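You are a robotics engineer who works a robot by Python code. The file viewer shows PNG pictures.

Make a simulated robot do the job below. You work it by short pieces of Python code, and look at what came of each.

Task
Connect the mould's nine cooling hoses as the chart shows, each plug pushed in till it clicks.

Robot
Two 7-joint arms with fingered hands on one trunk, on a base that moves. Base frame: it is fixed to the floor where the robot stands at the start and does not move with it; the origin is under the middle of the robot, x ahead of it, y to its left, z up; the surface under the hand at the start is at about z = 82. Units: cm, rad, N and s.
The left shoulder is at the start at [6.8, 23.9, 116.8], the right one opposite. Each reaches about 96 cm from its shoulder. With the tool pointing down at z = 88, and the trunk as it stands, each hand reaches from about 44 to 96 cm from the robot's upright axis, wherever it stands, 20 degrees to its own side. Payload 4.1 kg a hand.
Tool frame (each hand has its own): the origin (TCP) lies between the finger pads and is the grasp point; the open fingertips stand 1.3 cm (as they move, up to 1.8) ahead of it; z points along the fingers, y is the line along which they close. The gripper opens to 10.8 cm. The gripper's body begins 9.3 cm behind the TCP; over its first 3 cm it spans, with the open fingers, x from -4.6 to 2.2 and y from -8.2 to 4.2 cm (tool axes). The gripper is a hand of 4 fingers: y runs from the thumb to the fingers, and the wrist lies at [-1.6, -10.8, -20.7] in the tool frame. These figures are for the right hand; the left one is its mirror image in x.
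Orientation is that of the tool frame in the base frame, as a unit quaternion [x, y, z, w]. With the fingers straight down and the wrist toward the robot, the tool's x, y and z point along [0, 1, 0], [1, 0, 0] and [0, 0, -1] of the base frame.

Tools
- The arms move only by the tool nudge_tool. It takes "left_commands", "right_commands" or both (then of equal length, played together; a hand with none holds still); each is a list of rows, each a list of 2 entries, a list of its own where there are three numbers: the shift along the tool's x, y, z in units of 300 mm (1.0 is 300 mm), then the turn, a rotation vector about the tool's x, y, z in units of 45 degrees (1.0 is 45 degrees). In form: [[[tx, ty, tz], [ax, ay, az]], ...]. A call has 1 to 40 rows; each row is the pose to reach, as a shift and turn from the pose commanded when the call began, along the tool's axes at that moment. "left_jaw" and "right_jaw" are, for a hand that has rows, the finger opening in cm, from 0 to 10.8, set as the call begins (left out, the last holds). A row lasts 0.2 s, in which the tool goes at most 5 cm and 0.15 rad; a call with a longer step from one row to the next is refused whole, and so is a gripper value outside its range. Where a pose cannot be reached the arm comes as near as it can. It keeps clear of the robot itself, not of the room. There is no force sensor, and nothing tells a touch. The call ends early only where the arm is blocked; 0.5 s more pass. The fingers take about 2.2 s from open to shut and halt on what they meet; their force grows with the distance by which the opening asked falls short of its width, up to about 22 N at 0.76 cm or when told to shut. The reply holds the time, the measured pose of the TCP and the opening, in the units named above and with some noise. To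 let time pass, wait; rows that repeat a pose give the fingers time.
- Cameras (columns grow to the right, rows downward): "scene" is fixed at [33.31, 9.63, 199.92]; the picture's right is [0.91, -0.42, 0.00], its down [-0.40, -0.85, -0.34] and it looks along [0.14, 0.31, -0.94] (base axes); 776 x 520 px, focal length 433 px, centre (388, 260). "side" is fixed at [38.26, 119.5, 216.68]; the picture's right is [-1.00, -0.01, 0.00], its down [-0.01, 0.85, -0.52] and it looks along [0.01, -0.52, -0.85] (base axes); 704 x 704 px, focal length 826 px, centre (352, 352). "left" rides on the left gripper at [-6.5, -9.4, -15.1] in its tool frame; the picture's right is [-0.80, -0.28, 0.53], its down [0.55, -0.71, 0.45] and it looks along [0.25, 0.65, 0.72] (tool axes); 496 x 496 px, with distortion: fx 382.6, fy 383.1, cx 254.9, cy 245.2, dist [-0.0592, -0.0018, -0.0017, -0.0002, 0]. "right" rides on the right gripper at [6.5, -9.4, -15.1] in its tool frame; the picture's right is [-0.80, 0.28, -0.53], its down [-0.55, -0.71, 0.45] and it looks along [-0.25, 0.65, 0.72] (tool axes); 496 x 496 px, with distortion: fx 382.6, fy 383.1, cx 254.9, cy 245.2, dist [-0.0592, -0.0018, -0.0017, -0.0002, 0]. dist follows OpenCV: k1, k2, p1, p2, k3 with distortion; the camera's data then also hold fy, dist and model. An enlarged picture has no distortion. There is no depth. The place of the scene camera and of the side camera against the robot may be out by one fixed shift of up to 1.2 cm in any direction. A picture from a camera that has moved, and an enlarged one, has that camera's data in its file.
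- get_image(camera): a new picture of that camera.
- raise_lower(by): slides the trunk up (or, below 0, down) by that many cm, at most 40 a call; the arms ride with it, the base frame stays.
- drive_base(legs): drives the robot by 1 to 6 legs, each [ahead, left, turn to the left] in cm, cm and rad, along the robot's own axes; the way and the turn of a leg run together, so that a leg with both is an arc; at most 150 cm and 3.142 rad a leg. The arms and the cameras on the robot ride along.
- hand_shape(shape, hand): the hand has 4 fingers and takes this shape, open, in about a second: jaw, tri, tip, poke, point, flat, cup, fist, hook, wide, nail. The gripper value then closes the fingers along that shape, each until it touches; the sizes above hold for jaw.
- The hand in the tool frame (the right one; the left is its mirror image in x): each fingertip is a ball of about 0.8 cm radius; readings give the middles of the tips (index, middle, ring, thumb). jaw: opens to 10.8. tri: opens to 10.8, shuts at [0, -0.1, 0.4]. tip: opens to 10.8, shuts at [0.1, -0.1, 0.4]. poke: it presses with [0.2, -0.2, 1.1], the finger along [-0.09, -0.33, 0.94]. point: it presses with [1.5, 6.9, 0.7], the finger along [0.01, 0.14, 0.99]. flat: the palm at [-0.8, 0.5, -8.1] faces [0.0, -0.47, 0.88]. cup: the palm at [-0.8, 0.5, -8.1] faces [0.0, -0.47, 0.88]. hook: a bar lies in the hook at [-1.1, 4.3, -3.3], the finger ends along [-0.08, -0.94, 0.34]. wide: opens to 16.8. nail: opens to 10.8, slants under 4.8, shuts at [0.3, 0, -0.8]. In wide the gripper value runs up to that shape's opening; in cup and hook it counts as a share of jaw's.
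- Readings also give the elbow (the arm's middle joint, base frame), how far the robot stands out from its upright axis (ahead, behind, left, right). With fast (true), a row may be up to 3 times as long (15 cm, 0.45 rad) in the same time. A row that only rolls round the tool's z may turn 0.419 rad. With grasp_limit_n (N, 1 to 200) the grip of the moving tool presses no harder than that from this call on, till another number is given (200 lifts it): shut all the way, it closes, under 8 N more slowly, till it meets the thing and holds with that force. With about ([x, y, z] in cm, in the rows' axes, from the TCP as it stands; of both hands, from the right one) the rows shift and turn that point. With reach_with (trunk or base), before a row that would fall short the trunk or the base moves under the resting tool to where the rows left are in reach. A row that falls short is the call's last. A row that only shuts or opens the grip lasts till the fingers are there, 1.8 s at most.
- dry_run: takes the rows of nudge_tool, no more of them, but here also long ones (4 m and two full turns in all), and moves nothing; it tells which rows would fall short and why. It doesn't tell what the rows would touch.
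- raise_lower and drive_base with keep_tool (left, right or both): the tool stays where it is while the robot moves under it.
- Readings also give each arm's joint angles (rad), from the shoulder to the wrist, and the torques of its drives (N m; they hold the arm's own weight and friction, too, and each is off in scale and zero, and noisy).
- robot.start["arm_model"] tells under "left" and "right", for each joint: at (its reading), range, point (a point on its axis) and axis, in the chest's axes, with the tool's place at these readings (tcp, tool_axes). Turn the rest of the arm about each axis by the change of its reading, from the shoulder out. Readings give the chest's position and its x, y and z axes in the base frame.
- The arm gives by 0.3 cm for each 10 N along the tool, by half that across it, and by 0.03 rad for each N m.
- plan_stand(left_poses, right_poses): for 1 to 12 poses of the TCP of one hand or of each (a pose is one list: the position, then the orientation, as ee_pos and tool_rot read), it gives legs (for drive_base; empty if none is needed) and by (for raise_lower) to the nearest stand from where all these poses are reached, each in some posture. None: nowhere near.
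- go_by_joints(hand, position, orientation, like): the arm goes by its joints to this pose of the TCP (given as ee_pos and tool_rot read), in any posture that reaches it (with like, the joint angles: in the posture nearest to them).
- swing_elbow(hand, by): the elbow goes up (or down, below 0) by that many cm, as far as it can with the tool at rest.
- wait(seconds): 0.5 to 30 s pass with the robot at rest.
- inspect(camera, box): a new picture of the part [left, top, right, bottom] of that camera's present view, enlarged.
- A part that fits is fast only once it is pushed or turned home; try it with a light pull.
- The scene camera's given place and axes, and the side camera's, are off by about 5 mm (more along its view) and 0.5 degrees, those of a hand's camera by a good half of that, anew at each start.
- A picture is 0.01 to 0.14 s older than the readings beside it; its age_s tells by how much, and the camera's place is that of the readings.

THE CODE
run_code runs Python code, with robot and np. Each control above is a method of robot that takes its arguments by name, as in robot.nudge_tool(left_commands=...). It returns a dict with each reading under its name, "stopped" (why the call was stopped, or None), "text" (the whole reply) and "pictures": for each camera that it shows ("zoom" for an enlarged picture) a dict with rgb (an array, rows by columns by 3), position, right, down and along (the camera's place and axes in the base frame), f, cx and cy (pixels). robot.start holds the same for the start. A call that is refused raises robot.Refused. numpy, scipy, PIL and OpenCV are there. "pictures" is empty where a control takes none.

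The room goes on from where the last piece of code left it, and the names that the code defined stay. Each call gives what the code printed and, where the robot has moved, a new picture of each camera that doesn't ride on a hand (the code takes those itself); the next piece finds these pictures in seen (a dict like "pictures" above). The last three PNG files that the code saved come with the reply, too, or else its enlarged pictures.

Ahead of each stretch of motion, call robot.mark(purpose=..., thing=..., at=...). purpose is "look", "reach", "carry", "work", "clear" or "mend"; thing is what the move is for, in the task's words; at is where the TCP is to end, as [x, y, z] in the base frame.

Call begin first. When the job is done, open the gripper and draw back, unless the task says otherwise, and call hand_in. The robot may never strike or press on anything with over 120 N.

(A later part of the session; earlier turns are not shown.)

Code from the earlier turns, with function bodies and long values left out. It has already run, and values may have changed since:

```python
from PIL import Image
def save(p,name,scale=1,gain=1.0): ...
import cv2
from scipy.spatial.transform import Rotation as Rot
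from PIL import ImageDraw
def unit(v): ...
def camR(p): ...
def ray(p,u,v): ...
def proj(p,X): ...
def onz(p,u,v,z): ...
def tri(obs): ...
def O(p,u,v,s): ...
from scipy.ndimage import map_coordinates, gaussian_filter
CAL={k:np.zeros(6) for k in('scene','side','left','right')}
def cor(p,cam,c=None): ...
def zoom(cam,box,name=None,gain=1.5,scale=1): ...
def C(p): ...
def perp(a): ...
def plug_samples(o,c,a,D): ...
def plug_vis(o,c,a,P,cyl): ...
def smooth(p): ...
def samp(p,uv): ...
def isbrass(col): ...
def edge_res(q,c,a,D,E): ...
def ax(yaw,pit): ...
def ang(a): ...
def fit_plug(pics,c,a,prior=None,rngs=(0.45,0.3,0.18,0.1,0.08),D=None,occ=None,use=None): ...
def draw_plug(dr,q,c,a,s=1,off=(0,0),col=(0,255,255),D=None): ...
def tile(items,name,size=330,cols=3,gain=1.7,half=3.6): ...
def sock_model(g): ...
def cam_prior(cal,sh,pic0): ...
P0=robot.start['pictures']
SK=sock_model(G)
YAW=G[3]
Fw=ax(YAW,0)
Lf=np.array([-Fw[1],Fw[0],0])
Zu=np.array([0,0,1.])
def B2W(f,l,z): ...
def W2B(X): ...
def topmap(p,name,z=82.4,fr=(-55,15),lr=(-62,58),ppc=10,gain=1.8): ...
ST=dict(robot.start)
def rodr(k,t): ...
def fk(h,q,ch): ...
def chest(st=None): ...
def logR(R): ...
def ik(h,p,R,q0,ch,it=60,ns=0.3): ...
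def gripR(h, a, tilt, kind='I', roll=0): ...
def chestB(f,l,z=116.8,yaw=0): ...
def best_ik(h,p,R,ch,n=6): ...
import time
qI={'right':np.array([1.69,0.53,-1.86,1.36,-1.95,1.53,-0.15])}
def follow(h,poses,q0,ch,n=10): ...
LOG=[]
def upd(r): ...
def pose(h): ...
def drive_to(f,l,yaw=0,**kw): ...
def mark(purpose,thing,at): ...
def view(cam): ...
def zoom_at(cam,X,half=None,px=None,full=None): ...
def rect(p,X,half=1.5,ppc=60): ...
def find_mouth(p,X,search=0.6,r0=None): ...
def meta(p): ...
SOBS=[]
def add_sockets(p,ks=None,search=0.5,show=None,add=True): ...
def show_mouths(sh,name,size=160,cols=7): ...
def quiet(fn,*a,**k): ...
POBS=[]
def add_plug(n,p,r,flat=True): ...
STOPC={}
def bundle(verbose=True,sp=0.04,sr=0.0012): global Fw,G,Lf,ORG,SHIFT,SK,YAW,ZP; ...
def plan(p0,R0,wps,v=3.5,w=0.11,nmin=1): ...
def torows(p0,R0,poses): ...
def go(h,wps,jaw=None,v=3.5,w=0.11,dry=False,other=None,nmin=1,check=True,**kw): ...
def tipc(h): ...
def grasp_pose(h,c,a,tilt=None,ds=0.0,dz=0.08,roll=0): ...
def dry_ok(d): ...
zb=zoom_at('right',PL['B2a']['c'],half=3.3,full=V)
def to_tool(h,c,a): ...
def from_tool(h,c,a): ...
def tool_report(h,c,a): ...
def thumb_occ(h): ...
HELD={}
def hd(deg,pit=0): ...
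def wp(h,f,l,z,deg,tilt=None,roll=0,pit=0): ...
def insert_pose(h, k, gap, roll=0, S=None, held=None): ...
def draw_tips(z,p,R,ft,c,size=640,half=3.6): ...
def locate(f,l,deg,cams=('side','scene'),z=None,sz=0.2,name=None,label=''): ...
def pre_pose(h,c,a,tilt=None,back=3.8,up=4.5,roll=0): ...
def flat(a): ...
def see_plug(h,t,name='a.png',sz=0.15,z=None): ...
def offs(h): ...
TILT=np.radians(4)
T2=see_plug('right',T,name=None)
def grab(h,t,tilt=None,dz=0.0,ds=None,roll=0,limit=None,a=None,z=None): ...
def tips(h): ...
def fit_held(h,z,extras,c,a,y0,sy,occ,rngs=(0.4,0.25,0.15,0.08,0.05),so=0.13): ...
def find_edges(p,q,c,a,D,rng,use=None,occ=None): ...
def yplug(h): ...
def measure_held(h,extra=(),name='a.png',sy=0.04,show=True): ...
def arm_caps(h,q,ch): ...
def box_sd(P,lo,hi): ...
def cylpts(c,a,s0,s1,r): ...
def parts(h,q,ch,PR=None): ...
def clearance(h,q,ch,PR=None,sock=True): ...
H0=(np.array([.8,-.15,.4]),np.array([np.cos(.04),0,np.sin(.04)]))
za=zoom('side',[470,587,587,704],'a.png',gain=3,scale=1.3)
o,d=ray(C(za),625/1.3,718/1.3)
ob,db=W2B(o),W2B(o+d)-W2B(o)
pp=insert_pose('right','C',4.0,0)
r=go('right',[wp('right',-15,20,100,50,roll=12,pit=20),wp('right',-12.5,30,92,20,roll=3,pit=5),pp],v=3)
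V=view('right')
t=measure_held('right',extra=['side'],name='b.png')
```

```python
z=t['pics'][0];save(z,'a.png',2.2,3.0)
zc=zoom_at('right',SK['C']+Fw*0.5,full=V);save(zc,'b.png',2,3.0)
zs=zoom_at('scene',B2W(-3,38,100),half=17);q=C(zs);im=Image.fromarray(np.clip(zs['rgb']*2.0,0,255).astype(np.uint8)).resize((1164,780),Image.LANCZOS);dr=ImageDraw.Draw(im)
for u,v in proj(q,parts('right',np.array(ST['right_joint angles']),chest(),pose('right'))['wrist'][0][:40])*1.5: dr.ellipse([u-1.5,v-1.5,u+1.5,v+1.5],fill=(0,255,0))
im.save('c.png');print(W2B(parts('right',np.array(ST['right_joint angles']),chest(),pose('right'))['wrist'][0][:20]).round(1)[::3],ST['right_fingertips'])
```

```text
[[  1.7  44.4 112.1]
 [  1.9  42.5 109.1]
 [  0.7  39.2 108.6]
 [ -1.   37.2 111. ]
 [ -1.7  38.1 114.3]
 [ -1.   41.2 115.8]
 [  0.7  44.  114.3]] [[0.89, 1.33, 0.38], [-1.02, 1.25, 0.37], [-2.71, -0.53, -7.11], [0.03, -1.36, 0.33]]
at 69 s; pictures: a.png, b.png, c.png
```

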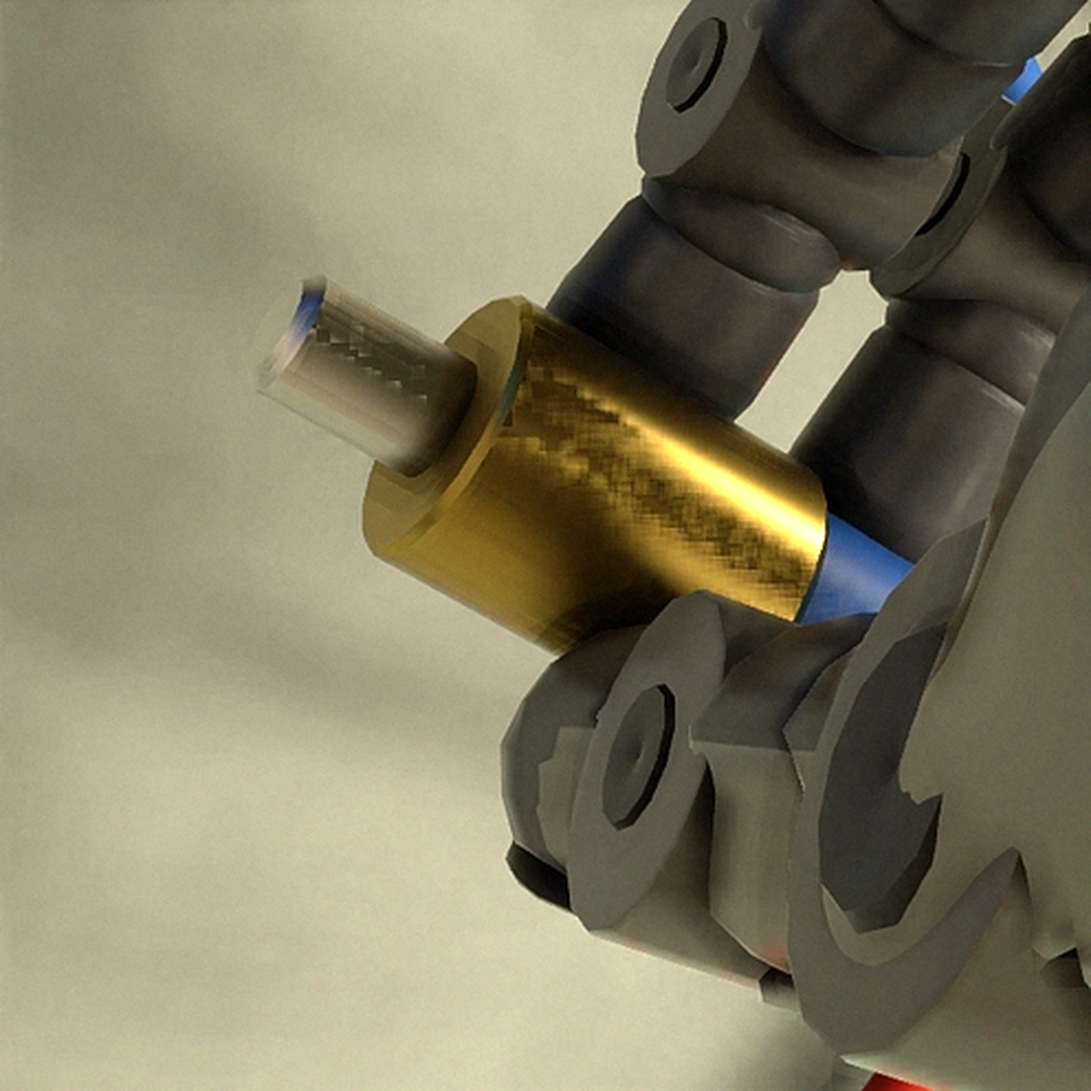

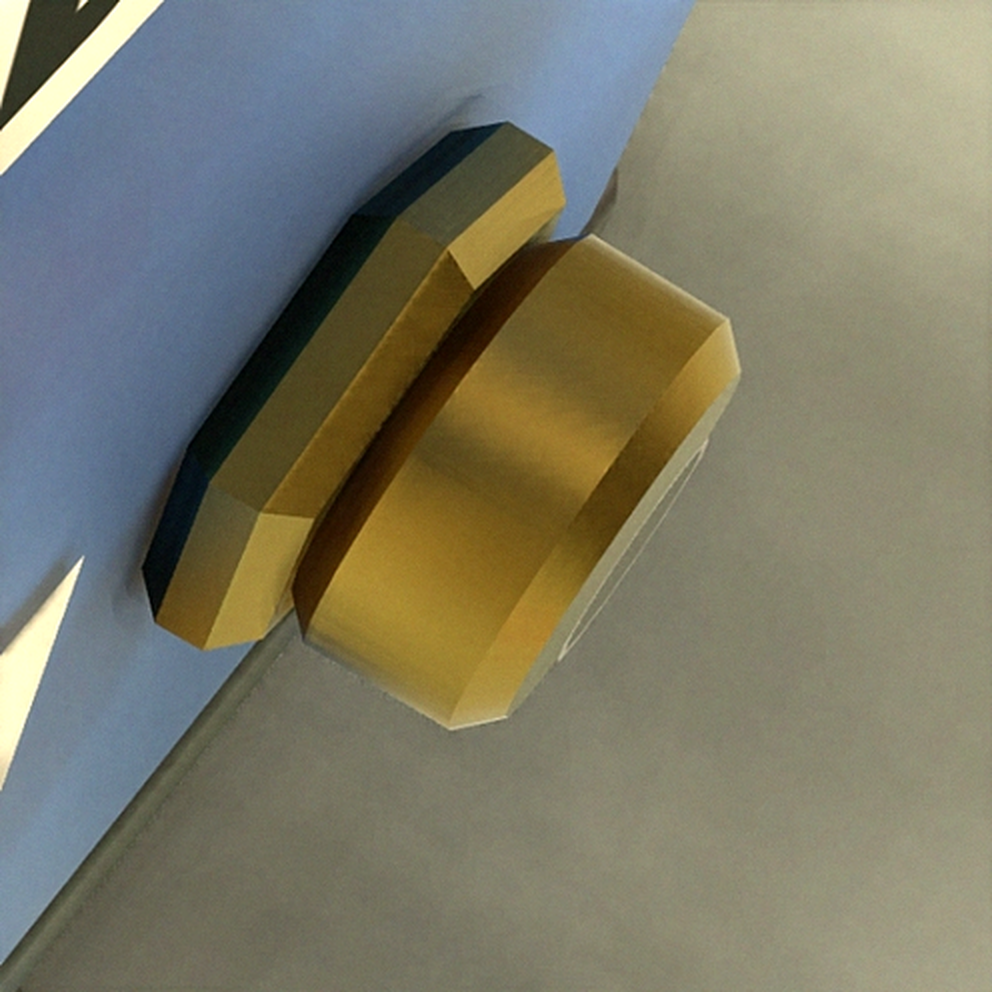

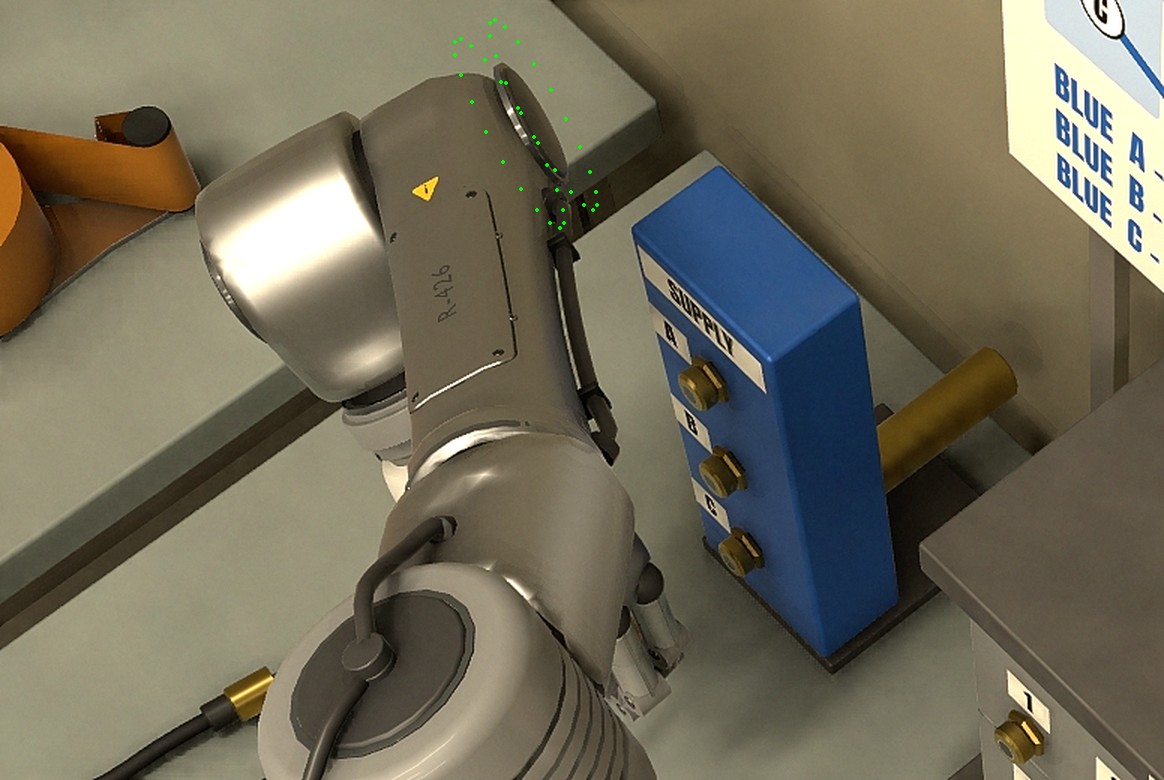

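```python
def grads(p,sg):
    k='g%.1f'%sg
    if k not in p:
        im=np.sqrt(p['rgb'].astype(np.float32)+4)
        gx=gaussian_filter(im,(sg,sg,0),order=(0,1,0))*sg;gy=gaussian_filter(im,(sg,sg,0),order=(1,0,0))*sg
        p[k]=np.dstack([(gx*gx).sum(2),(gx*gy).sum(2),(gy*gy).sum(2)]).astype(np.float32)
    return p[k]
def meta(p): return {k:v for k,v in p.items() if k not in('rgb','sm') and not k.startswith('g')}
def plug_prof(d): 
    rb,hb,ch,rp,se,cp,rc,sc=d
    return [(sc,0.4),(sc,rc-0.06),(sc+0.06,rc),(-hb,rc),(-hb,rb-ch),(-hb+ch,rb),(hb-ch,rb),(hb,rb-ch),(hb,rp),(se-cp,rp),(se,rp-cp),(se,0)]
def sock_prof(d):
    r,ch,ln,s0=d
    return [(s0,0),(s0,r-ch),(s0+ch,r),(s0+ln-ch,r),(s0+ln,r-ch),(s0+ln,0)]
PLUGD=np.array([0.9,1.2,0.08,0.4,2.4,0.08,0.72,-2.6]);SOCKD=np.array([1.1,0.2,1.0,0.02])
def model_pts(prof,o,c,a,circ,lines,occ=None,dens=11):
    # rows: (vertex i, vertex j, mix, angle, is_circle)
    w=o-c;wp=w-a*(w@a);d=np.linalg.norm(wp);e1=wp/d;e2=np.cross(a,e1);M=[];pr=np.array(prof)
    for i in circ:
        for t in np.linspace(-np.pi,np.pi,max(10,int(pr[i,1]*6.28*dens)),endpoint=False):
            if abs(np.cos(t))>0.3: M.append((i,i,0,t,1))
    for i in lines:
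        L=abs(pr[i+1,0]-pr[i,0]);th=np.arccos(pr[i,1]/d)
        for m in np.linspace(0.06,0.94,max(3,int(L*dens*1.5))): M+=[(i,i+1,m,th,0),(i,i+1,m,-th,0)]
    M=np.array(M);P=place(pr,M,c,a,e1)[0];V=o-P;V/=np.linalg.norm(V,axis=1)[:,None]
    Q=P[:,None,:]+V[:,None,:]*np.linspace(0.04,4,100)[None,:,None]-c;s=Q@a;rad=np.linalg.norm(Q-s[...,None]*a,axis=-1)
    rr=np.minimum(np.interp(s-0.008,pr[:,0]+np.arange(len(pr))*1e-7,pr[:,1],0,0),np.interp(s+0.008,pr[:,0]+np.arange(len(pr))*1e-7,pr[:,1],0,0))
    ok=~(rad<rr-0.012).any(1)
    if occ is not None: ok&=~occ(o,P)
    return M[ok],e1
def place(pr,M,c,a,e1):
    # c,a,pr may carry a leading batch axis
    i,j=M[:,0].astype(int),M[:,1].astype(int);sr=pr[...,i,:]*(1-M[:,2:3])+pr[...,j,:]*M[:,2:3]
    e1=e1-a*(a@e1)[...,None];e1=e1/np.linalg.norm(e1,axis=-1,keepdims=True);e2=np.cross(a,e1)
    cs,sn=np.cos(M[:,3:4]),np.sin(M[:,3:4]);A,E1,E2=a[...,None,:],e1[...,None,:],e2[...,None,:]
    return c[...,None,:]+A*sr[...,0:1]+sr[...,1:2]*(cs*E1+sn*E2),np.where(M[:,4:5]>0,-sn*E1+cs*E2,A)
def edge_score(p,q,P,T,sg,g0=0.1):
    uv=proj(q,P);t=proj(q,P+0.01*T)-uv;t/=np.linalg.norm(t,axis=-1,keepdims=True);u=(uv-0.5).astype(np.float32)
    u2=u.reshape(-1,u.shape[-2],2);Gm=cv2.remap(grads(p,sg),u2[...,0],u2[...,1],cv2.INTER_LINEAR).reshape(*u.shape[:-1],3)
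    gn=t[...,1]**2*Gm[...,0]-2*t[...,0]*t[...,1]*Gm[...,1]+t[...,0]**2*Gm[...,2];gt=Gm[...,0]+Gm[...,2]-gn
    g=np.sqrt(np.maximum(gn-gt,0));return g/(g+g0)
def cem(fn,x0,s0,sched,n=500,seed=0):
    r=np.random.RandomState(seed);m=np.array(x0,float);Cv=np.diag(np.array(s0,float)**2)
    for sg in sched:
        X=r.multivariate_normal(m,Cv,n);X[0]=m;sc=fn(X,sg);el=X[np.argsort(-sc)[:n//14]]
        dm=el-m;m=el.mean(0);Cv=0.6*np.cov(el.T)+0.15*dm.T@dm/len(el)+0.25*Cv
    return m,float(fn(m[None],sched[-1])[0])
SCHED=[3.0]*3+[2.0]*4+[1.3]*5+[0.9]*8
PC,PLN=[2,3,4,5,6,7,8,9,10],[2,5,8]
def fine_plug(pics,c,a,prior=None,occ=None,s0=(0.08,0.08,0.08,0.05,0.05),seeds=3,dims=False,so=0.1):
    a=unit(a);e1,e2=perp(a);qs=[C(p) for p in pics];pr0=np.array(plug_prof(PLUGD));Ms=[model_pts(pr0,q['position'],c,a,PC,PLN,occ,11 if i==0 else 5) for i,q in enumerate(qs)]
    def un(X):
        A=a+X[:,3:4]*e1+X[:,4:5]*e2;A/=np.linalg.norm(A,axis=1,keepdims=True);return X[:,:3]-A*1.0,A
    def fn(X,sg):
        Cc,A=un(X);pr=np.array([plug_prof(d) for d in X[:,5:13]]) if dims else pr0;sc=0
        for i,(p,q,(M,e)) in enumerate(zip(pics,qs,Ms)):
            off=X[:,-3:] if i else 0
            sc=sc+edge_score(p,q,*place(pr,M,Cc+off,A,e),sg if i==0 else max(0.9,sg/1.5)).sum(1)
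        if len(pics)>1: sc=sc-((X[:,-3:]/so)**2).sum(1)
        return sc-(prior(Cc,A) if prior else 0)
    x0=np.r_[c+a,0,0];s=np.array(s0)
    if dims: x0=np.r_[x0,PLUGD];s=np.r_[s,[.004,.015,.015,.005,.02,.015,.006,.02]]
    if len(pics)>1: x0=np.r_[x0,0,0,0];s=np.r_[s,[so]*3]
    res=sorted([cem(fn,x0,s,SCHED+[0.9]*(12 if len(x0)>5 else 0),seed=k) for k in range(seeds)],key=lambda r:-r[1]);x=res[0][0];Cc,A=un(x[None])
    return dict(c=Cc[0],a=A[0],x=x,score=res[0][1],q=res[0][1]/sum(len(m[0]) for m in Ms),all=[(un(r[0][None]),r[1]) for r in res],Ms=Ms,pics=pics,off=x[-3:] if len(pics)>1 else np.zeros(3))
def overlay(p,Ps,c,size=620,half=2.6,gain=2.4):
    q=C(p);uv=proj(q,c);h=half*q['f']/((c-q['position'])@q['along']);b=[int(uv[0]-h),int(uv[1]-h)];n=int(2*h)
    im=Image.fromarray(np.clip(p['rgb']*gain,0,255).astype(np.uint8)).crop([b[0],b[1],b[0]+n,b[1]+n]).resize((size,size),Image.LANCZOS);dr=ImageDraw.Draw(im)
    for u,v in (proj(q,Ps)-b)*size/n: dr.point([(u,v),(u+1,v),(u,v+1)],fill=(0,255,255))
    return im
def hcat(ims,name):
    W=Image.new('RGB',(sum(i.width for i in ims),max(i.height for i in ims)));x=0
    for i in ims: W.paste(i,(x,0));x+=i.width
    W.save(name)
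def plug_ov(t,i=0,d=None,**k):
    M,e=t['Ms'][i];c=t['c']+(t['off'] if i else 0);return overlay(t['pics'][i],place(np.array(plug_prof(PLUGD if d is None else d)),M,c,t['a'],e)[0],c+t['a']*0.3,**k)
t0=time.time()
tb=fit_plug([zb],np.array([39.684,45.031,83.347]),ax(1.458,-0.036));c0=tb['c']
tb=fine_plug([zb],tb['c'],tb['a'],dims=True,s0=(.03,.03,.03,.02,.02),prior=lambda c,a:0);print(tb['x'][5:],tb['q'],[s for _,s in tb['all']],time.time()-t0)
h='right';p,R=pose(h);c,a=from_tool(h,np.array([.83,-.12,.3]),unit([1,0,0]));y0=yplug(h)
tz=fine_plug([z],c,a,occ=thumb_occ(h),prior=lambda c,a:(((c-p)@R[:,1]-y0)/0.05)**2)
for (cc,aa),s_ in tz['all']: print(s_);tool_report(h,cc[0],aa[0])
hcat([plug_ov(tb,d=tb['x'][5:],half=3),plug_ov(tz)],'a.png')
```

```text
[ 0.897  1.19   0.06   0.399  2.388  0.094  0.718 -2.635] 0.8475144246705413 [272.8996447439143, 272.8123151109292, 272.57208524358504] 5.884561538696289
121.27432744942122
  in tool: c [0.86  0.055 0.113] tilt -2.8 yaw -3.2 | bench [-6.183 33.868 88.061] hd 3.4 pitch 4.4
121.24161408863496
  in tool: c [0.86  0.056 0.114] tilt -2.8 yaw -3.2 | bench [-6.183 33.867 88.06 ] hd 3.4 pitch 4.4
121.22422459640387
  in tool: c [0.861 0.055 0.112] tilt -2.8 yaw -3.2 | bench [-6.182 33.869 88.062] hd 3.4 pitch 4.4
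at 69 s; pictures: a.png
```

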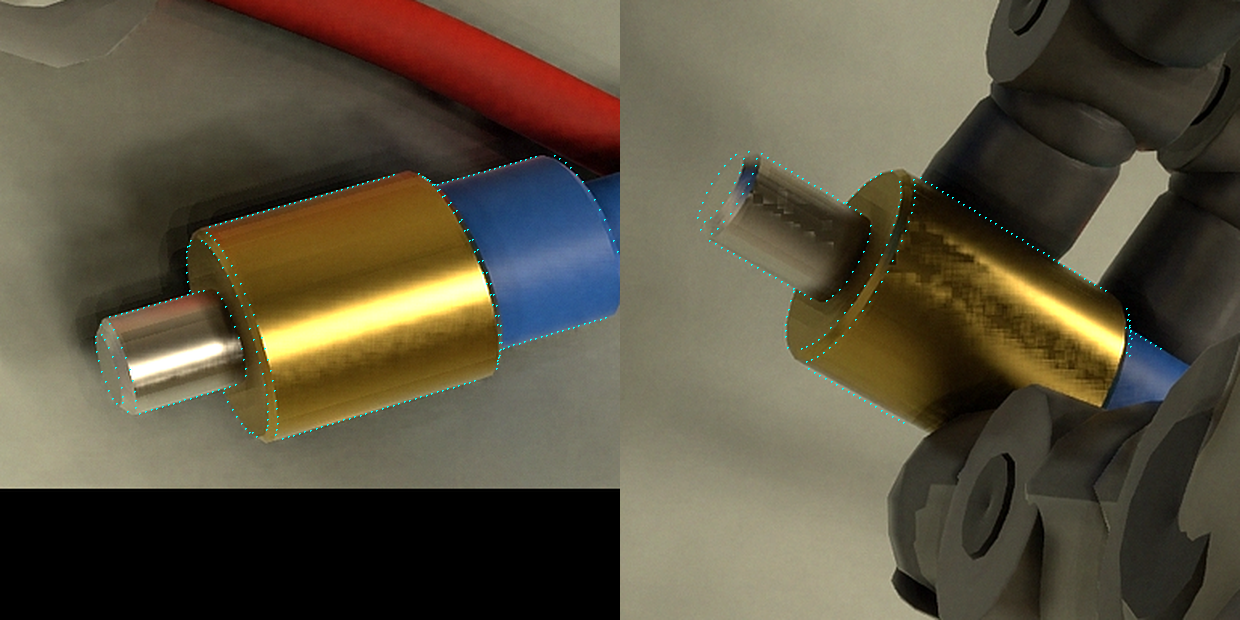

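```python
PLUGD=np.array([0.9,1.2,0.06,0.4,2.4,0.09,0.72,-2.64]);TIPL=2.4
def fine_sock(h,ks,dims=False,seeds=2,s0=0.15,V=None,sp=0.12,occ=None):
    V=V or view(h);pics=[zoom_at(h,SK[k]+Fw*0.4,half=1.7,full=V) for k in ks];qs=[C(p) for p in pics];pr0=np.array(sock_prof(SOCKD))
    Ms=[model_pts(pr0,q['position'],SK[k],Fw,[1,2,3],[2],occ) for k,q in zip(ks,qs)];o=qs[0]['position']
    def fn(X,sg):
        pr=np.array([sock_prof(d) for d in X[:,6:]]) if dims else pr0;sc=0
        for k,p,q,(M,e) in zip(ks,pics,qs,Ms):
            c=SK[k]+X[:,:3]+np.cross(X[:,3:6],SK[k]-SK[ks[0]]);A=Fw+np.cross(X[:,3:6],Fw)
            sc=sc+edge_score(p,q,*place(pr,M,c,A,e),sg).sum(1)
        return sc-0.5*((X[:,:3]/sp)**2).sum(1)-0.5*((X[:,3:6]/0.003)**2).sum(1)
    x0=np.zeros(6);s=np.r_[[s0]*3,[0.003]*3]
    if dims: x0=np.r_[x0,SOCKD];s=np.r_[s,.03,.03,.05,1e-4]
    res=sorted([cem(fn,x0,s,[5.0]*4+SCHED+[0.9]*(12 if dims else 3),seed=k) for k in range(seeds)],key=lambda r:-r[1]);x=res[0][0]
    pr=np.array(sock_prof(x[6:])) if dims else pr0
    ims=[overlay(p,place(pr,M,SK[k]+x[:3]+np.cross(x[3:6],SK[k]-SK[ks[0]]),Fw+np.cross(x[3:6],Fw),e)[0],SK[k]+x[:3]+Fw*0.4,size=400,half=1.6) for k,p,(M,e) in zip(ks,pics,Ms)]
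    for r,sc in res: print('  sock',ks,'d(f,l,z)',np.array([r[:3]@Fw,r[:3]@Lf,r[2]]),r[6:] if dims else '','q %.2f'%(sc/sum(len(m[0]) for m in Ms)))
    return dict(S=SK[ks[0]]+x[:3],x=x,ims=ims)
so=fine_sock('right',['C','B'],dims=True,seeds=4,V=V)
for sy in(0.05,0.3):
    tz=fine_plug([z],tz['c'],tz['a'],occ=thumb_occ(h),prior=lambda c,a:(((c-p)@R[:,1]-y0)/sy)**2,seeds=2);tool_report(h,tz['c'],tz['a']);print(tz['q'])
hcat(so['ims']+[plug_ov(tz,size=500)],'a.png')
```

```text
sock ['C', 'B'] d(f,l,z) [-0.003 -0.07   0.032] [0.948 0.154 0.909 0.02 ] q 0.82
  sock ['C', 'B'] d(f,l,z) [ 0.003 -0.032  0.084] [0.938 0.149 0.898 0.02 ] q 0.80
  sock ['C', 'B'] d(f,l,z) [-0.005 -0.058  0.05 ] [0.945 0.154 1.05  0.02 ] q 0.78
  sock ['C', 'B'] d(f,l,z) [-0.006 -0.076  0.032] [0.946 0.155 1.054 0.02 ] q 0.78
  in tool: c [0.839 0.108 0.198] tilt -3.4 yaw -3.8 | bench [-6.202 33.815 87.976] hd 4.0 pitch 4.9
0.6011102523476259
  in tool: c [0.763 0.255 0.441] tilt -3.1 yaw -3.6 | bench [-6.271 33.667 87.732] hd 3.8 pitch 4.7
0.7483508750266065
at 69 s; pictures: a.png
```

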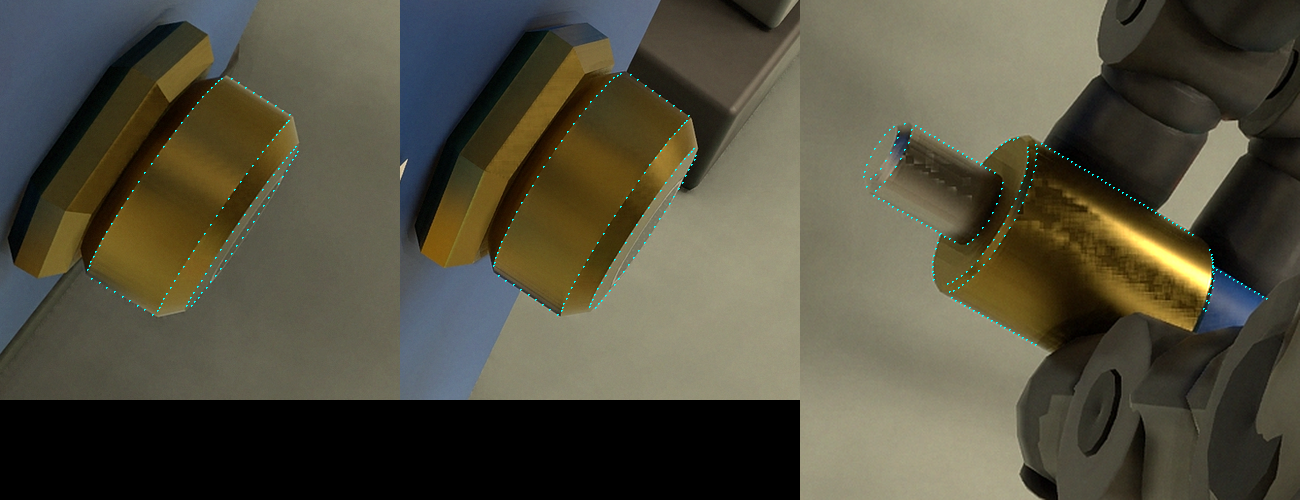

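```python
SOCKD=np.array([0.95,0.15,0.9,0.02])
print(r['pictures'].keys())
def mount(pic,p,R): return R.T@(pic['position']-p),R.T@camR(pic)
for hh in('right','left'):
    s=robot.start;m=mount(P0[hh],np.array(s[hh+'_ee_pos']),Rot.from_quat(s[hh+'_tool_rot']).as_matrix());print(hh,m[0],m[1].T.ravel())
p,R=pose('right')
for pic in(r['pictures'].get('right'),V,z,zc,view('right')):
    if pic is not None: m=mount(pic,p,R);print(pic['position'],m[0],m[1].T.ravel(),pic.get('age_s'))
print(CAL['right'])
```

```text
dict_keys([])
right [  6.438  -9.262 -15.266] [-0.797  0.283 -0.533 -0.549 -0.706  0.447 -0.25   0.649  0.718]
left [ -6.613  -9.113 -15.146] [-0.797 -0.281  0.535  0.549 -0.706  0.447  0.252  0.65   0.717]
[ 43.89  90.1  103.58] [  6.515  -9.168 -15.294] [-0.798  0.285 -0.532 -0.55  -0.705  0.447 -0.247  0.649  0.719] 0.113
[ 43.89  90.1  103.58] [  6.515  -9.168 -15.294] [-0.798  0.285 -0.532 -0.55  -0.705  0.447 -0.247  0.649  0.719] 0.113
[ 43.89  90.1  103.58] [  6.515  -9.168 -15.294] [-0.798  0.285 -0.532 -0.55  -0.705  0.447 -0.247  0.649  0.719] 0.113
[ 43.89  90.1  103.58] [  6.515  -9.168 -15.294] [-0.798  0.285 -0.532 -0.55  -0.705  0.447 -0.247  0.649  0.719] 0.113
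[ 0.025 -0.036  0.002 -0.005 -0.003 -0.001]
at 69 s; pictures: none, as the robot has not moved
```

```python
pairs={}
for o in SOBS+POBS:
    if o['p']['cam']=='right' and o['stop']>0: pairs[o['stop']]=o['p']
pairs[zb['stop']]=zb;pairs[z['stop']]=z;pairs[T2['Es'] and len(LOG)]=z
ms=[mount(P0['right'],np.array(robot.start['right_ee_pos']),Rot.from_quat(robot.start['right_tool_rot']).as_matrix())]
for s_,pic in sorted(pairs.items()):
    L=LOG[s_-1];m=mount(pic,np.array(L['right_ee_pos']),Rot.from_quat(L['right_tool_rot']).as_matrix());ms.append(m)
    P,Rf=fk('right',np.array(L['right_joint angles']),chest(L))[:2]
    print(s_,m[0],logR(Rot.from_matrix(m[1]).as_matrix()@Rot.from_matrix(ms[0][1]).as_matrix().T)*1000,'via FK',mount(pic,P,Rf)[0],STOPC.get(('right',s_)))
MT={'right':np.mean([m[0] for m in ms],0)};MR={'right':Rot.from_matrix([m[1] for m in ms]).mean().as_matrix()}
print(MT,np.std([m[0] for m in ms],0),MR['right'].T)
```

```text
2 [  6.48   -9.538 -15.195] [-1.179  1.576 -0.767] via FK [  6.938  -9.049 -14.914] [ 0.043  0.012  0.02   0.    -0.    -0.002]
3 [  6.506  -9.203 -15.175] [-0.595  1.131 -2.796] via FK [  6.797  -9.328 -14.774] [-0.02   0.025 -0.077 -0.002 -0.001 -0.   ]
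6 [  6.496  -9.325 -15.253] [ 1.577  0.959 -0.793] via FK [  6.644  -9.088 -14.944] [-0.016 -0.09   0.011  0.001  0.001  0.002]
23 [  6.531  -9.385 -15.413] [ 0.684  2.206 -1.095] via FK [  7.016  -9.086 -15.05 ] [ 0.018  0.065  0.038 -0.001 -0.    -0.   ]
25 [  6.515  -9.168 -15.294] [ 0.549  1.991 -2.355] via FK [  6.804  -9.516 -14.948] None
{'right': array([  6.494,  -9.314, -15.266])} [0.029 0.124 0.077] [[-0.798  0.284 -0.532]
 [-0.55  -0.706  0.447]
 [-0.248  0.649  0.719]]
at 69 s; pictures: none, as the robot has not moved
```

```python
MT['left']=np.array([-6.52,-9.3,-15.22]);MR['left']=Rot.from_matrix(mount(P0['left'],np.array(robot.start['left_ee_pos']),Rot.from_quat(robot.start['left_tool_rot']).as_matrix())[1]).as_matrix()
VC={}
def view(cam):
    if cam in('left','right') and VC.get(cam,(None,))[0]==len(LOG): return VC[cam][1]
    p=robot.get_image(camera=cam)['pictures'][cam];p['cam']=cam;p['stop']=len(LOG)
    if cam in('left','right'): VC[cam]=(len(LOG),p)
    return p
def zoom(cam,box,name=None,gain=1.5,scale=1):
    z=robot.inspect(camera=cam,box=[int(round(b)) for b in box])['pictures']['zoom']; z['cam']=cam;z['stop']=len(LOG)
    if cam in('left','right'):
        V=view(cam);d=np.linalg.norm(z['position']-V['position'])
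        if d>0.25: print('  (camera moved %.2f since the stop)'%d)
        for k in('position','right','down','along'): z[k]=V[k]
    if name: save(z,name,scale,gain)
    return z
def pose(h):
    V=view(h);R=Rot.from_matrix(camR(V)).as_matrix()@MR[h].T;return V['position']-R@MT[h],R
def held(h,coarse=False,seeds=2,wide=1.0):
    p,R=pose(h);c,a=from_tool(h,*HELD[h]);z=zoom_at(h,c+a*0.3,half=2.9);occ=thumb_occ(h);y0=yplug(h)+0.15
    pr=lambda c,a:0.5*(((c-p)@R[:,1]-y0)/0.25)**2
    if coarse:
        t=fit_held(h,z,[],c,a,y0,0.1,occ);c,a=t['c'],t['a']
    t=fine_plug([z],c,a,occ=occ,prior=pr,seeds=seeds,s0=np.array([.09,.09,.09,.04,.04])*wide)
    if t['q']<0.62:
        t1=fit_held(h,z,[],c,a,y0,0.1,occ)
        for c1,a1,w in((t1['c'],t1['a'],1.3),(t['c'],t['a'],1.5),(c,a,2.5)):
            t2=fine_plug([z],c1,a1,occ=occ,prior=pr,seeds=3,s0=np.array([.09,.09,.09,.04,.04])*w)
            if t2['q']>t['q']: t=t2
    t2=fine_plug([z],t['c'],t['a'],occ=occ,prior=pr,seeds=1,s0=(.04,.04,.06,.015,.015))
    if t2['q']>t['q']-0.02: t=t2
    print('  held q %.2f w %.2f y0 %.2f'%(t['q'],ST[h+'_gripper_width'],y0),end='');HELD[h]=tool_report(h,t['c'],t['a']);return t
def rel(t,S):
    tip=t['c']+t['a']*TIPL-S;print('  pin tip from the mouth: f %.2f l %.2f z %.2f | yaw %.1f pitch %.1f'%(tip@Fw,tip@Lf,tip[2],np.degrees(ang(t['a'])[0]-YAW),np.degrees(ang(t['a'])[1])));return tip
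def insert_pose(h,k,gap,roll=0,S=None,held=None,mintilt=None):
    ct,at=held or HELD[h];S=SK[k] if S is None else S;sx=1 if h=='right' else -1
    tl=np.arctan2(at[2],at[0]*sx)
    if mintilt is not None and tl<np.radians(mintilt):
        at2=rodr(np.array([0,1.,0]),-sx*(np.radians(mintilt)-tl))@at
    else: at2=at
    R=gripR(h,Fw,TILT,roll=np.radians(roll)*sx);v=np.cross(R@at2,Fw);s=np.linalg.norm(v)
    if s>1e-9: R=rodr(v/s,np.arctan2(s,(R@at2)@Fw))@R
    return S-Fw*gap-R@(ct+at*TIPL),R
def check_pose(h,PR):
    q,e,mg,ps=ik(h,*PR,np.array(ST[h+'_joint angles']),chest(),30,ns=0.0);c=clearance(h,q,chest())
    print('  pose check: err %.3f margin %.2f'%(e,mg),' '.join(f'{k}:{v[0]} {v[1]}' for k,v in c.items()));return c
HELD['right']=to_tool('right',tz['c'],tz['a'])
t=held('right');so=fine_sock('right',['C','B']);rel(t,so['S'])
pp=insert_pose('right','C',0.3,-3,S=so['S'],mintilt=-0.5);check_pose('right',pp);check_pose('right',insert_pose('right','C',-1.2,-3,S=so['S'],mintilt=-0.5))
mark('carry','blue hose plug to socket C',pp[0])
go('right',[pp],v=1.5)
t=held('right');so=fine_sock('right',['C','B']);rel(t,so['S'])
hcat(so['ims']+[plug_ov(t,size=500)],'a.png');save(view('right'),'b.png',2,2)
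```

```text
held q 0.74 w 0.98 y0 0.03  in tool: c [0.719 0.117 0.469] tilt -2.9 yaw -3.7 | bench [-6.273 33.659 87.724] hd 4.0 pitch 4.5
  sock ['C', 'B'] d(f,l,z) [ 0.004 -0.069  0.04 ]  q 0.81
  sock ['C', 'B'] d(f,l,z) [ 0.004 -0.069  0.04 ]  q 0.81
  pin tip from the mouth: f -3.89 l -0.15 z -0.06 | yaw 4.0 pitch 4.5
  pose check: err 0.000 margin 0.11 wrist:supply 2.3 fore:supply 1.9 elbow:supply 11.8 j7:supply 2.5 cam:supply 4.0 hand:sA 1.2
  pose check: err 0.000 margin 0.12 wrist:supply 2.4 fore:supply 1.8 elbow:supply 11.8 j7:supply 1.2 cam:supply 4.0 hand:sB 0.4
right n=5 at [-3.579 34.31  88.289] err [-0.181  0.155 -0.043] rot [0.001 0.001 0.003] w 0.99
  held q 0.75 w 0.99 y0 0.03  in tool: c [0.698 0.121 0.489] tilt -3.2 yaw -3.3 | bench [-2.894 34.12  87.804] hd -0.2 pitch 2.6
  sock ['C', 'B'] d(f,l,z) [-0.31   0.001  0.033]  q 0.26
  sock ['C', 'B'] d(f,l,z) [-0.321 -0.034  0.097]  q 0.25
  pin tip from the mouth: f -0.19 l 0.07 z -0.05 | yaw -0.2 pitch 2.6
at 71 s; pictures: scene, side, a.png, b.png
```

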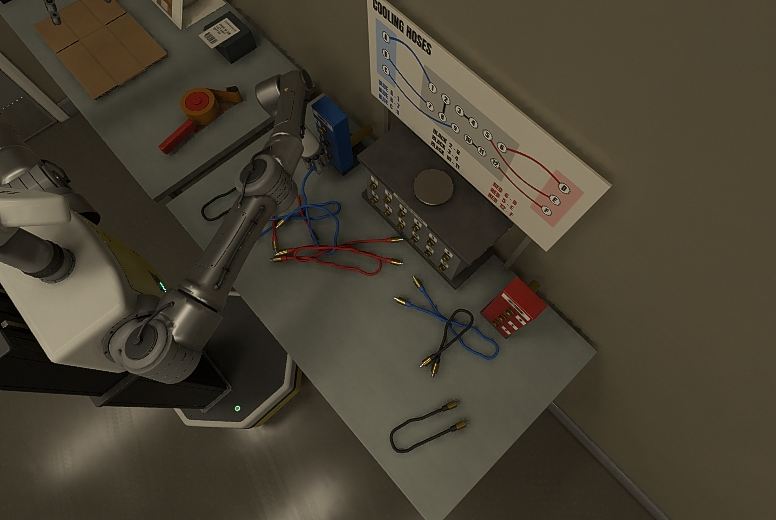

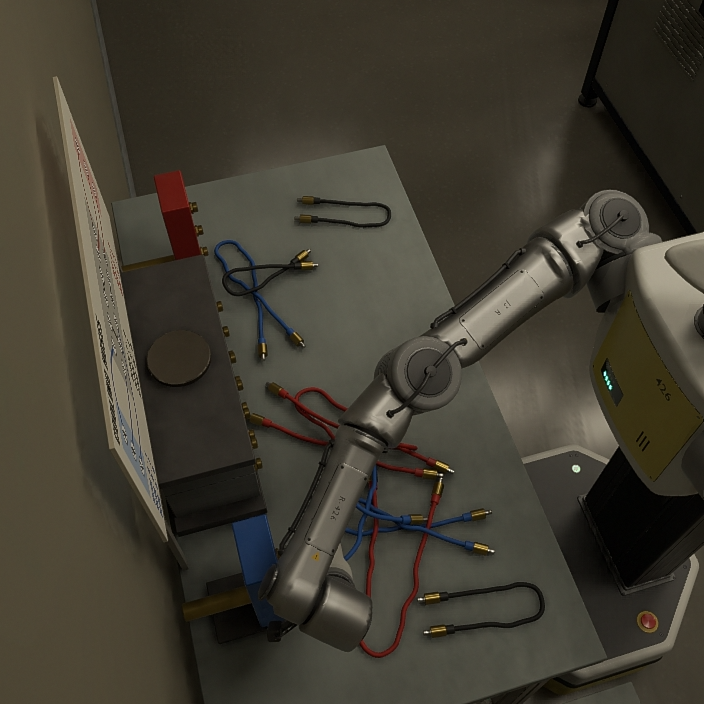

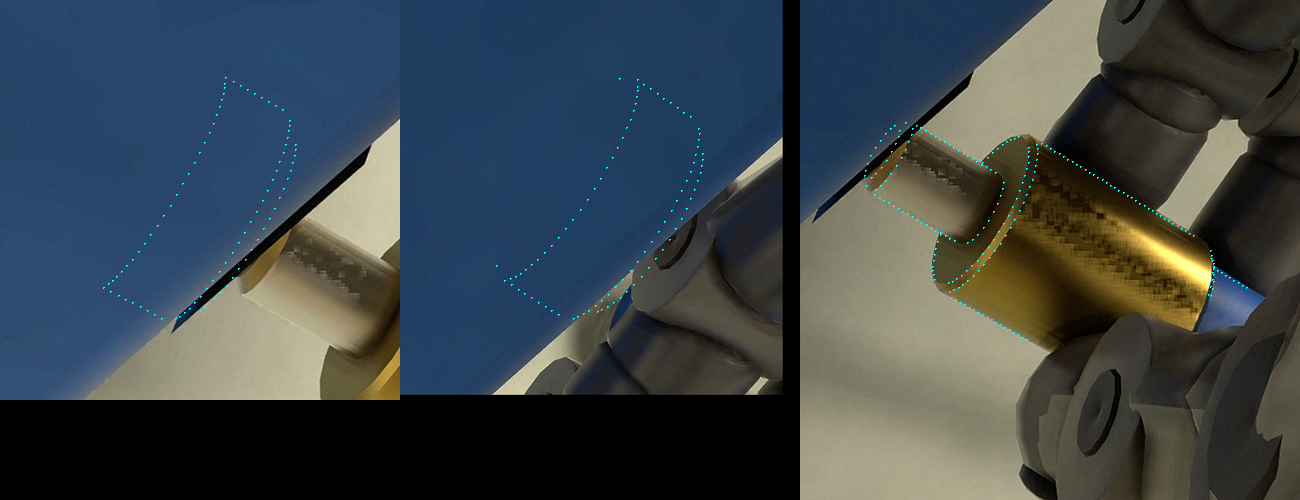

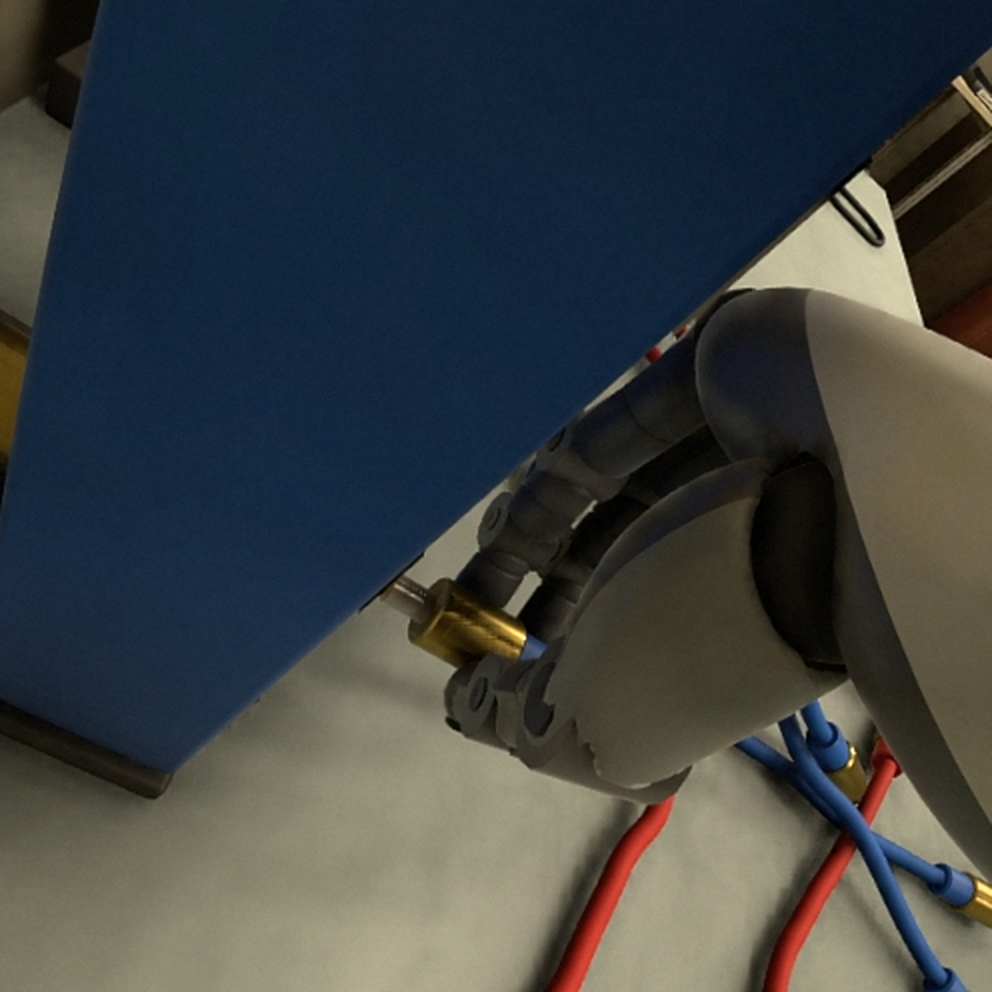

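```python
def reads(L,h='right'):
    P,Rf=fk(h,np.array(L[h+'_joint angles']),chest(L))[:2];return W2B(np.array(L[h+'_ee_pos'])),W2B(P)
a1,b1=reads(LOG[-2]);a2,b2=reads(LOG[-1]);Rprev=Rot.from_matrix(camR(V)).as_matrix()@MR['right'].T;c1=W2B(V['position']-Rprev@MT['right'])
print('ee',a2-a1,'fk',b2-b1,'cam',W2B(pose('right')[0])-c1,'cmd',W2B(pp[0])-c1)
print(LOG[-2]['chest position'],LOG[-1]['chest position'])
zs=zoom_at('scene',SK['C'],half=4)
q=C(zs);M,e=model_pts(np.array(plug_prof(PLUGD)),q['position'],t['c'],t['a'],PC,PLN,None,5);M2,e2=model_pts(np.array(sock_prof(SOCKD)),q['position'],SK['C'],Fw,[1,2,3],[2],None,5)
hcat([overlay(zs,np.r_[place(np.array(plug_prof(PLUGD)),M,t['c'],t['a'],e)[0],place(np.array(sock_prof(SOCKD)),M2,SK['C'],Fw,e2)[0]],SK['C'],size=700,half=6,gain=3),overlay(zs,SK['C'][None],SK['C'],size=700,half=6,gain=3)],'a.png')
```

```text
ee [3.51 0.41 0.34] fk [3.497 0.426 0.156] cam [3.426 0.535 0.118] cmd [3.607 0.38  0.161]
[-15.33, 56.6, 116.45] [-15.33, 56.62, 116.45]
at 71 s; pictures: a.png
```

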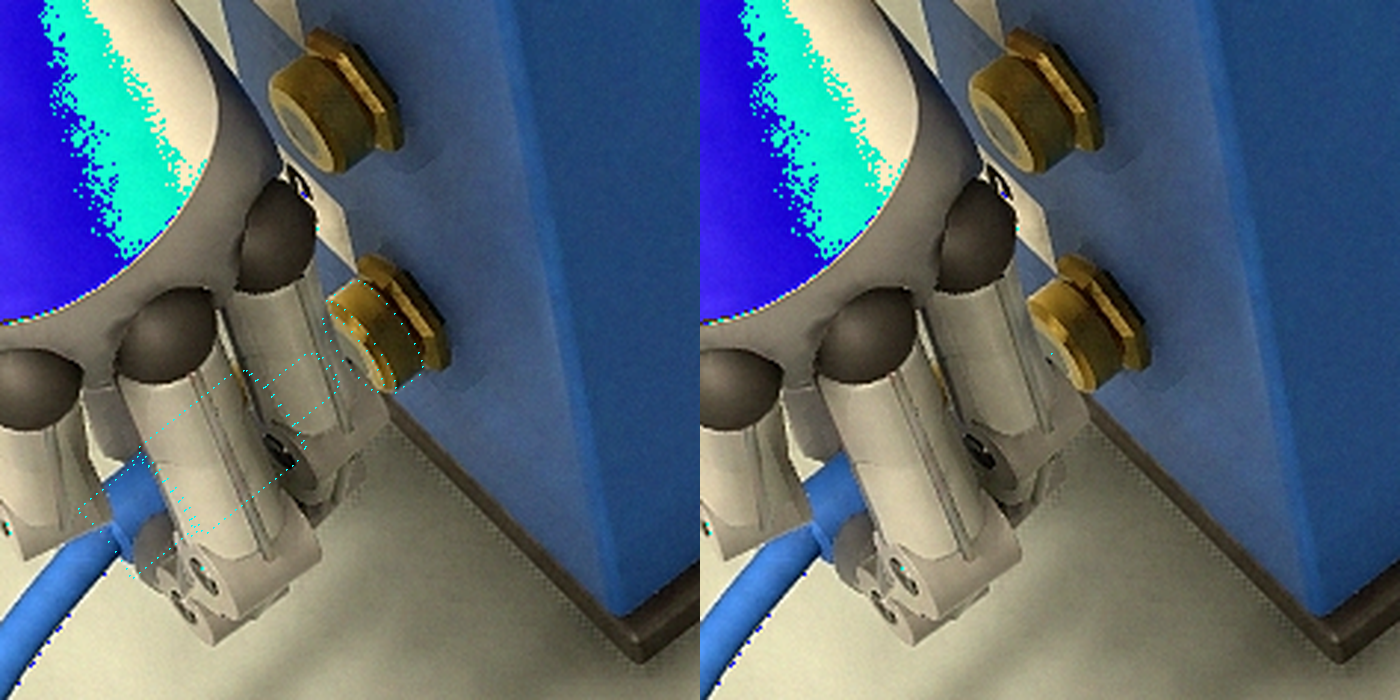

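```python
def overlay(p,Ps,c,size=620,half=2.6,gain=2.4):
    q=C(p);uv=proj(q,c);h=half*q['f']/((c-q['position'])@q['along']);b=[int(uv[0]-h),int(uv[1]-h)];n=int(2*h)
    im=Image.fromarray(np.clip(p['rgb']*float(gain),0,255).astype(np.uint8)).crop([b[0],b[1],b[0]+n,b[1]+n]).resize((size,size),Image.LANCZOS);dr=ImageDraw.Draw(im)
    if Ps is not None:
        for u,v in (proj(q,Ps)-b)*size/n: dr.point([(u,v),(u+1,v),(u,v+1)],fill=(0,255,255))
    return im
def est(h):
    L=ST;P=fk(h,np.array(L[h+'_joint angles']),chest(L))[0];return np.array([W2B(np.array(L[h+'_ee_pos'])),W2B(P),W2B(pose(h)[0])])
def wrench(h,tau0):
    P,R,ps,As=fk(h,np.array(ST[h+'_joint angles']),chest());J=np.cross(As,P-ps)/100;d=np.array(ST[h+'_joint torques'])-tau0
    w=np.array([.5,.5,.7,1,2,2,2]);F=np.linalg.lstsq(J*w[:,None],d*w,rcond=None)[0];return np.array([F@Fw,F@Lf,F[2]])
def shift(h,f=0,l=0,z=0,step=0.35,jaw=None,hold=0,quiet_=False):
    d=Fw*f+Lf*l+Zu*z;p,R=pose(h);n=max(1,int(np.ceil(np.linalg.norm(d)/step)));e0=est(h);tau0=np.array(ST[h+'_joint torques'])
    rows=torows(p,R,[(p+d*(i+1)/n,R) for i in range(n)]+[(p+d,R)]*hold);kw={} if jaw is None else {h+'_jaw':jaw}
    upd(robot.nudge_tool(**{h+'_commands':rows},**kw));m=est(h)-e0
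    if not quiet_: print('  shift',np.array([f,l,z]),'went',m.mean(0),'(f by source',m[:,0],') force change',wrench(h,tau0).round(1),'w',ST[h+'_gripper_width'])
    return m.mean(0)
mark('work','blue hose plug into socket C',pose('right')[0]+Fw*1.9)
shift('right',0.95,-0.04,0)
t=held('right');hcat([plug_ov(t,size=600)],'a.png');print(ST['right_fingertips'])
```

```text
shift [ 0.95 -0.04  0.  ] went [ 0.737 -0.046 -0.069] (f by source [0.726 0.893 0.592] ) force change [11.4  3.9  0. ] w 1.09
  held q 0.54 w 1.09 y0 0.10  in tool: c [0.337 0.132 0.49 ] tilt -6.4 yaw -4.8 | bench [-2.667 34.029 87.852] hd 1.5 pitch 5.4
[[0.96, 1.23, 0.31], [-0.98, 1.34, 0.42], [-2.71, -0.53, -7.11], [0.06, -1.14, 0.17]]
at 72 s; pictures: scene, side, a.png
```

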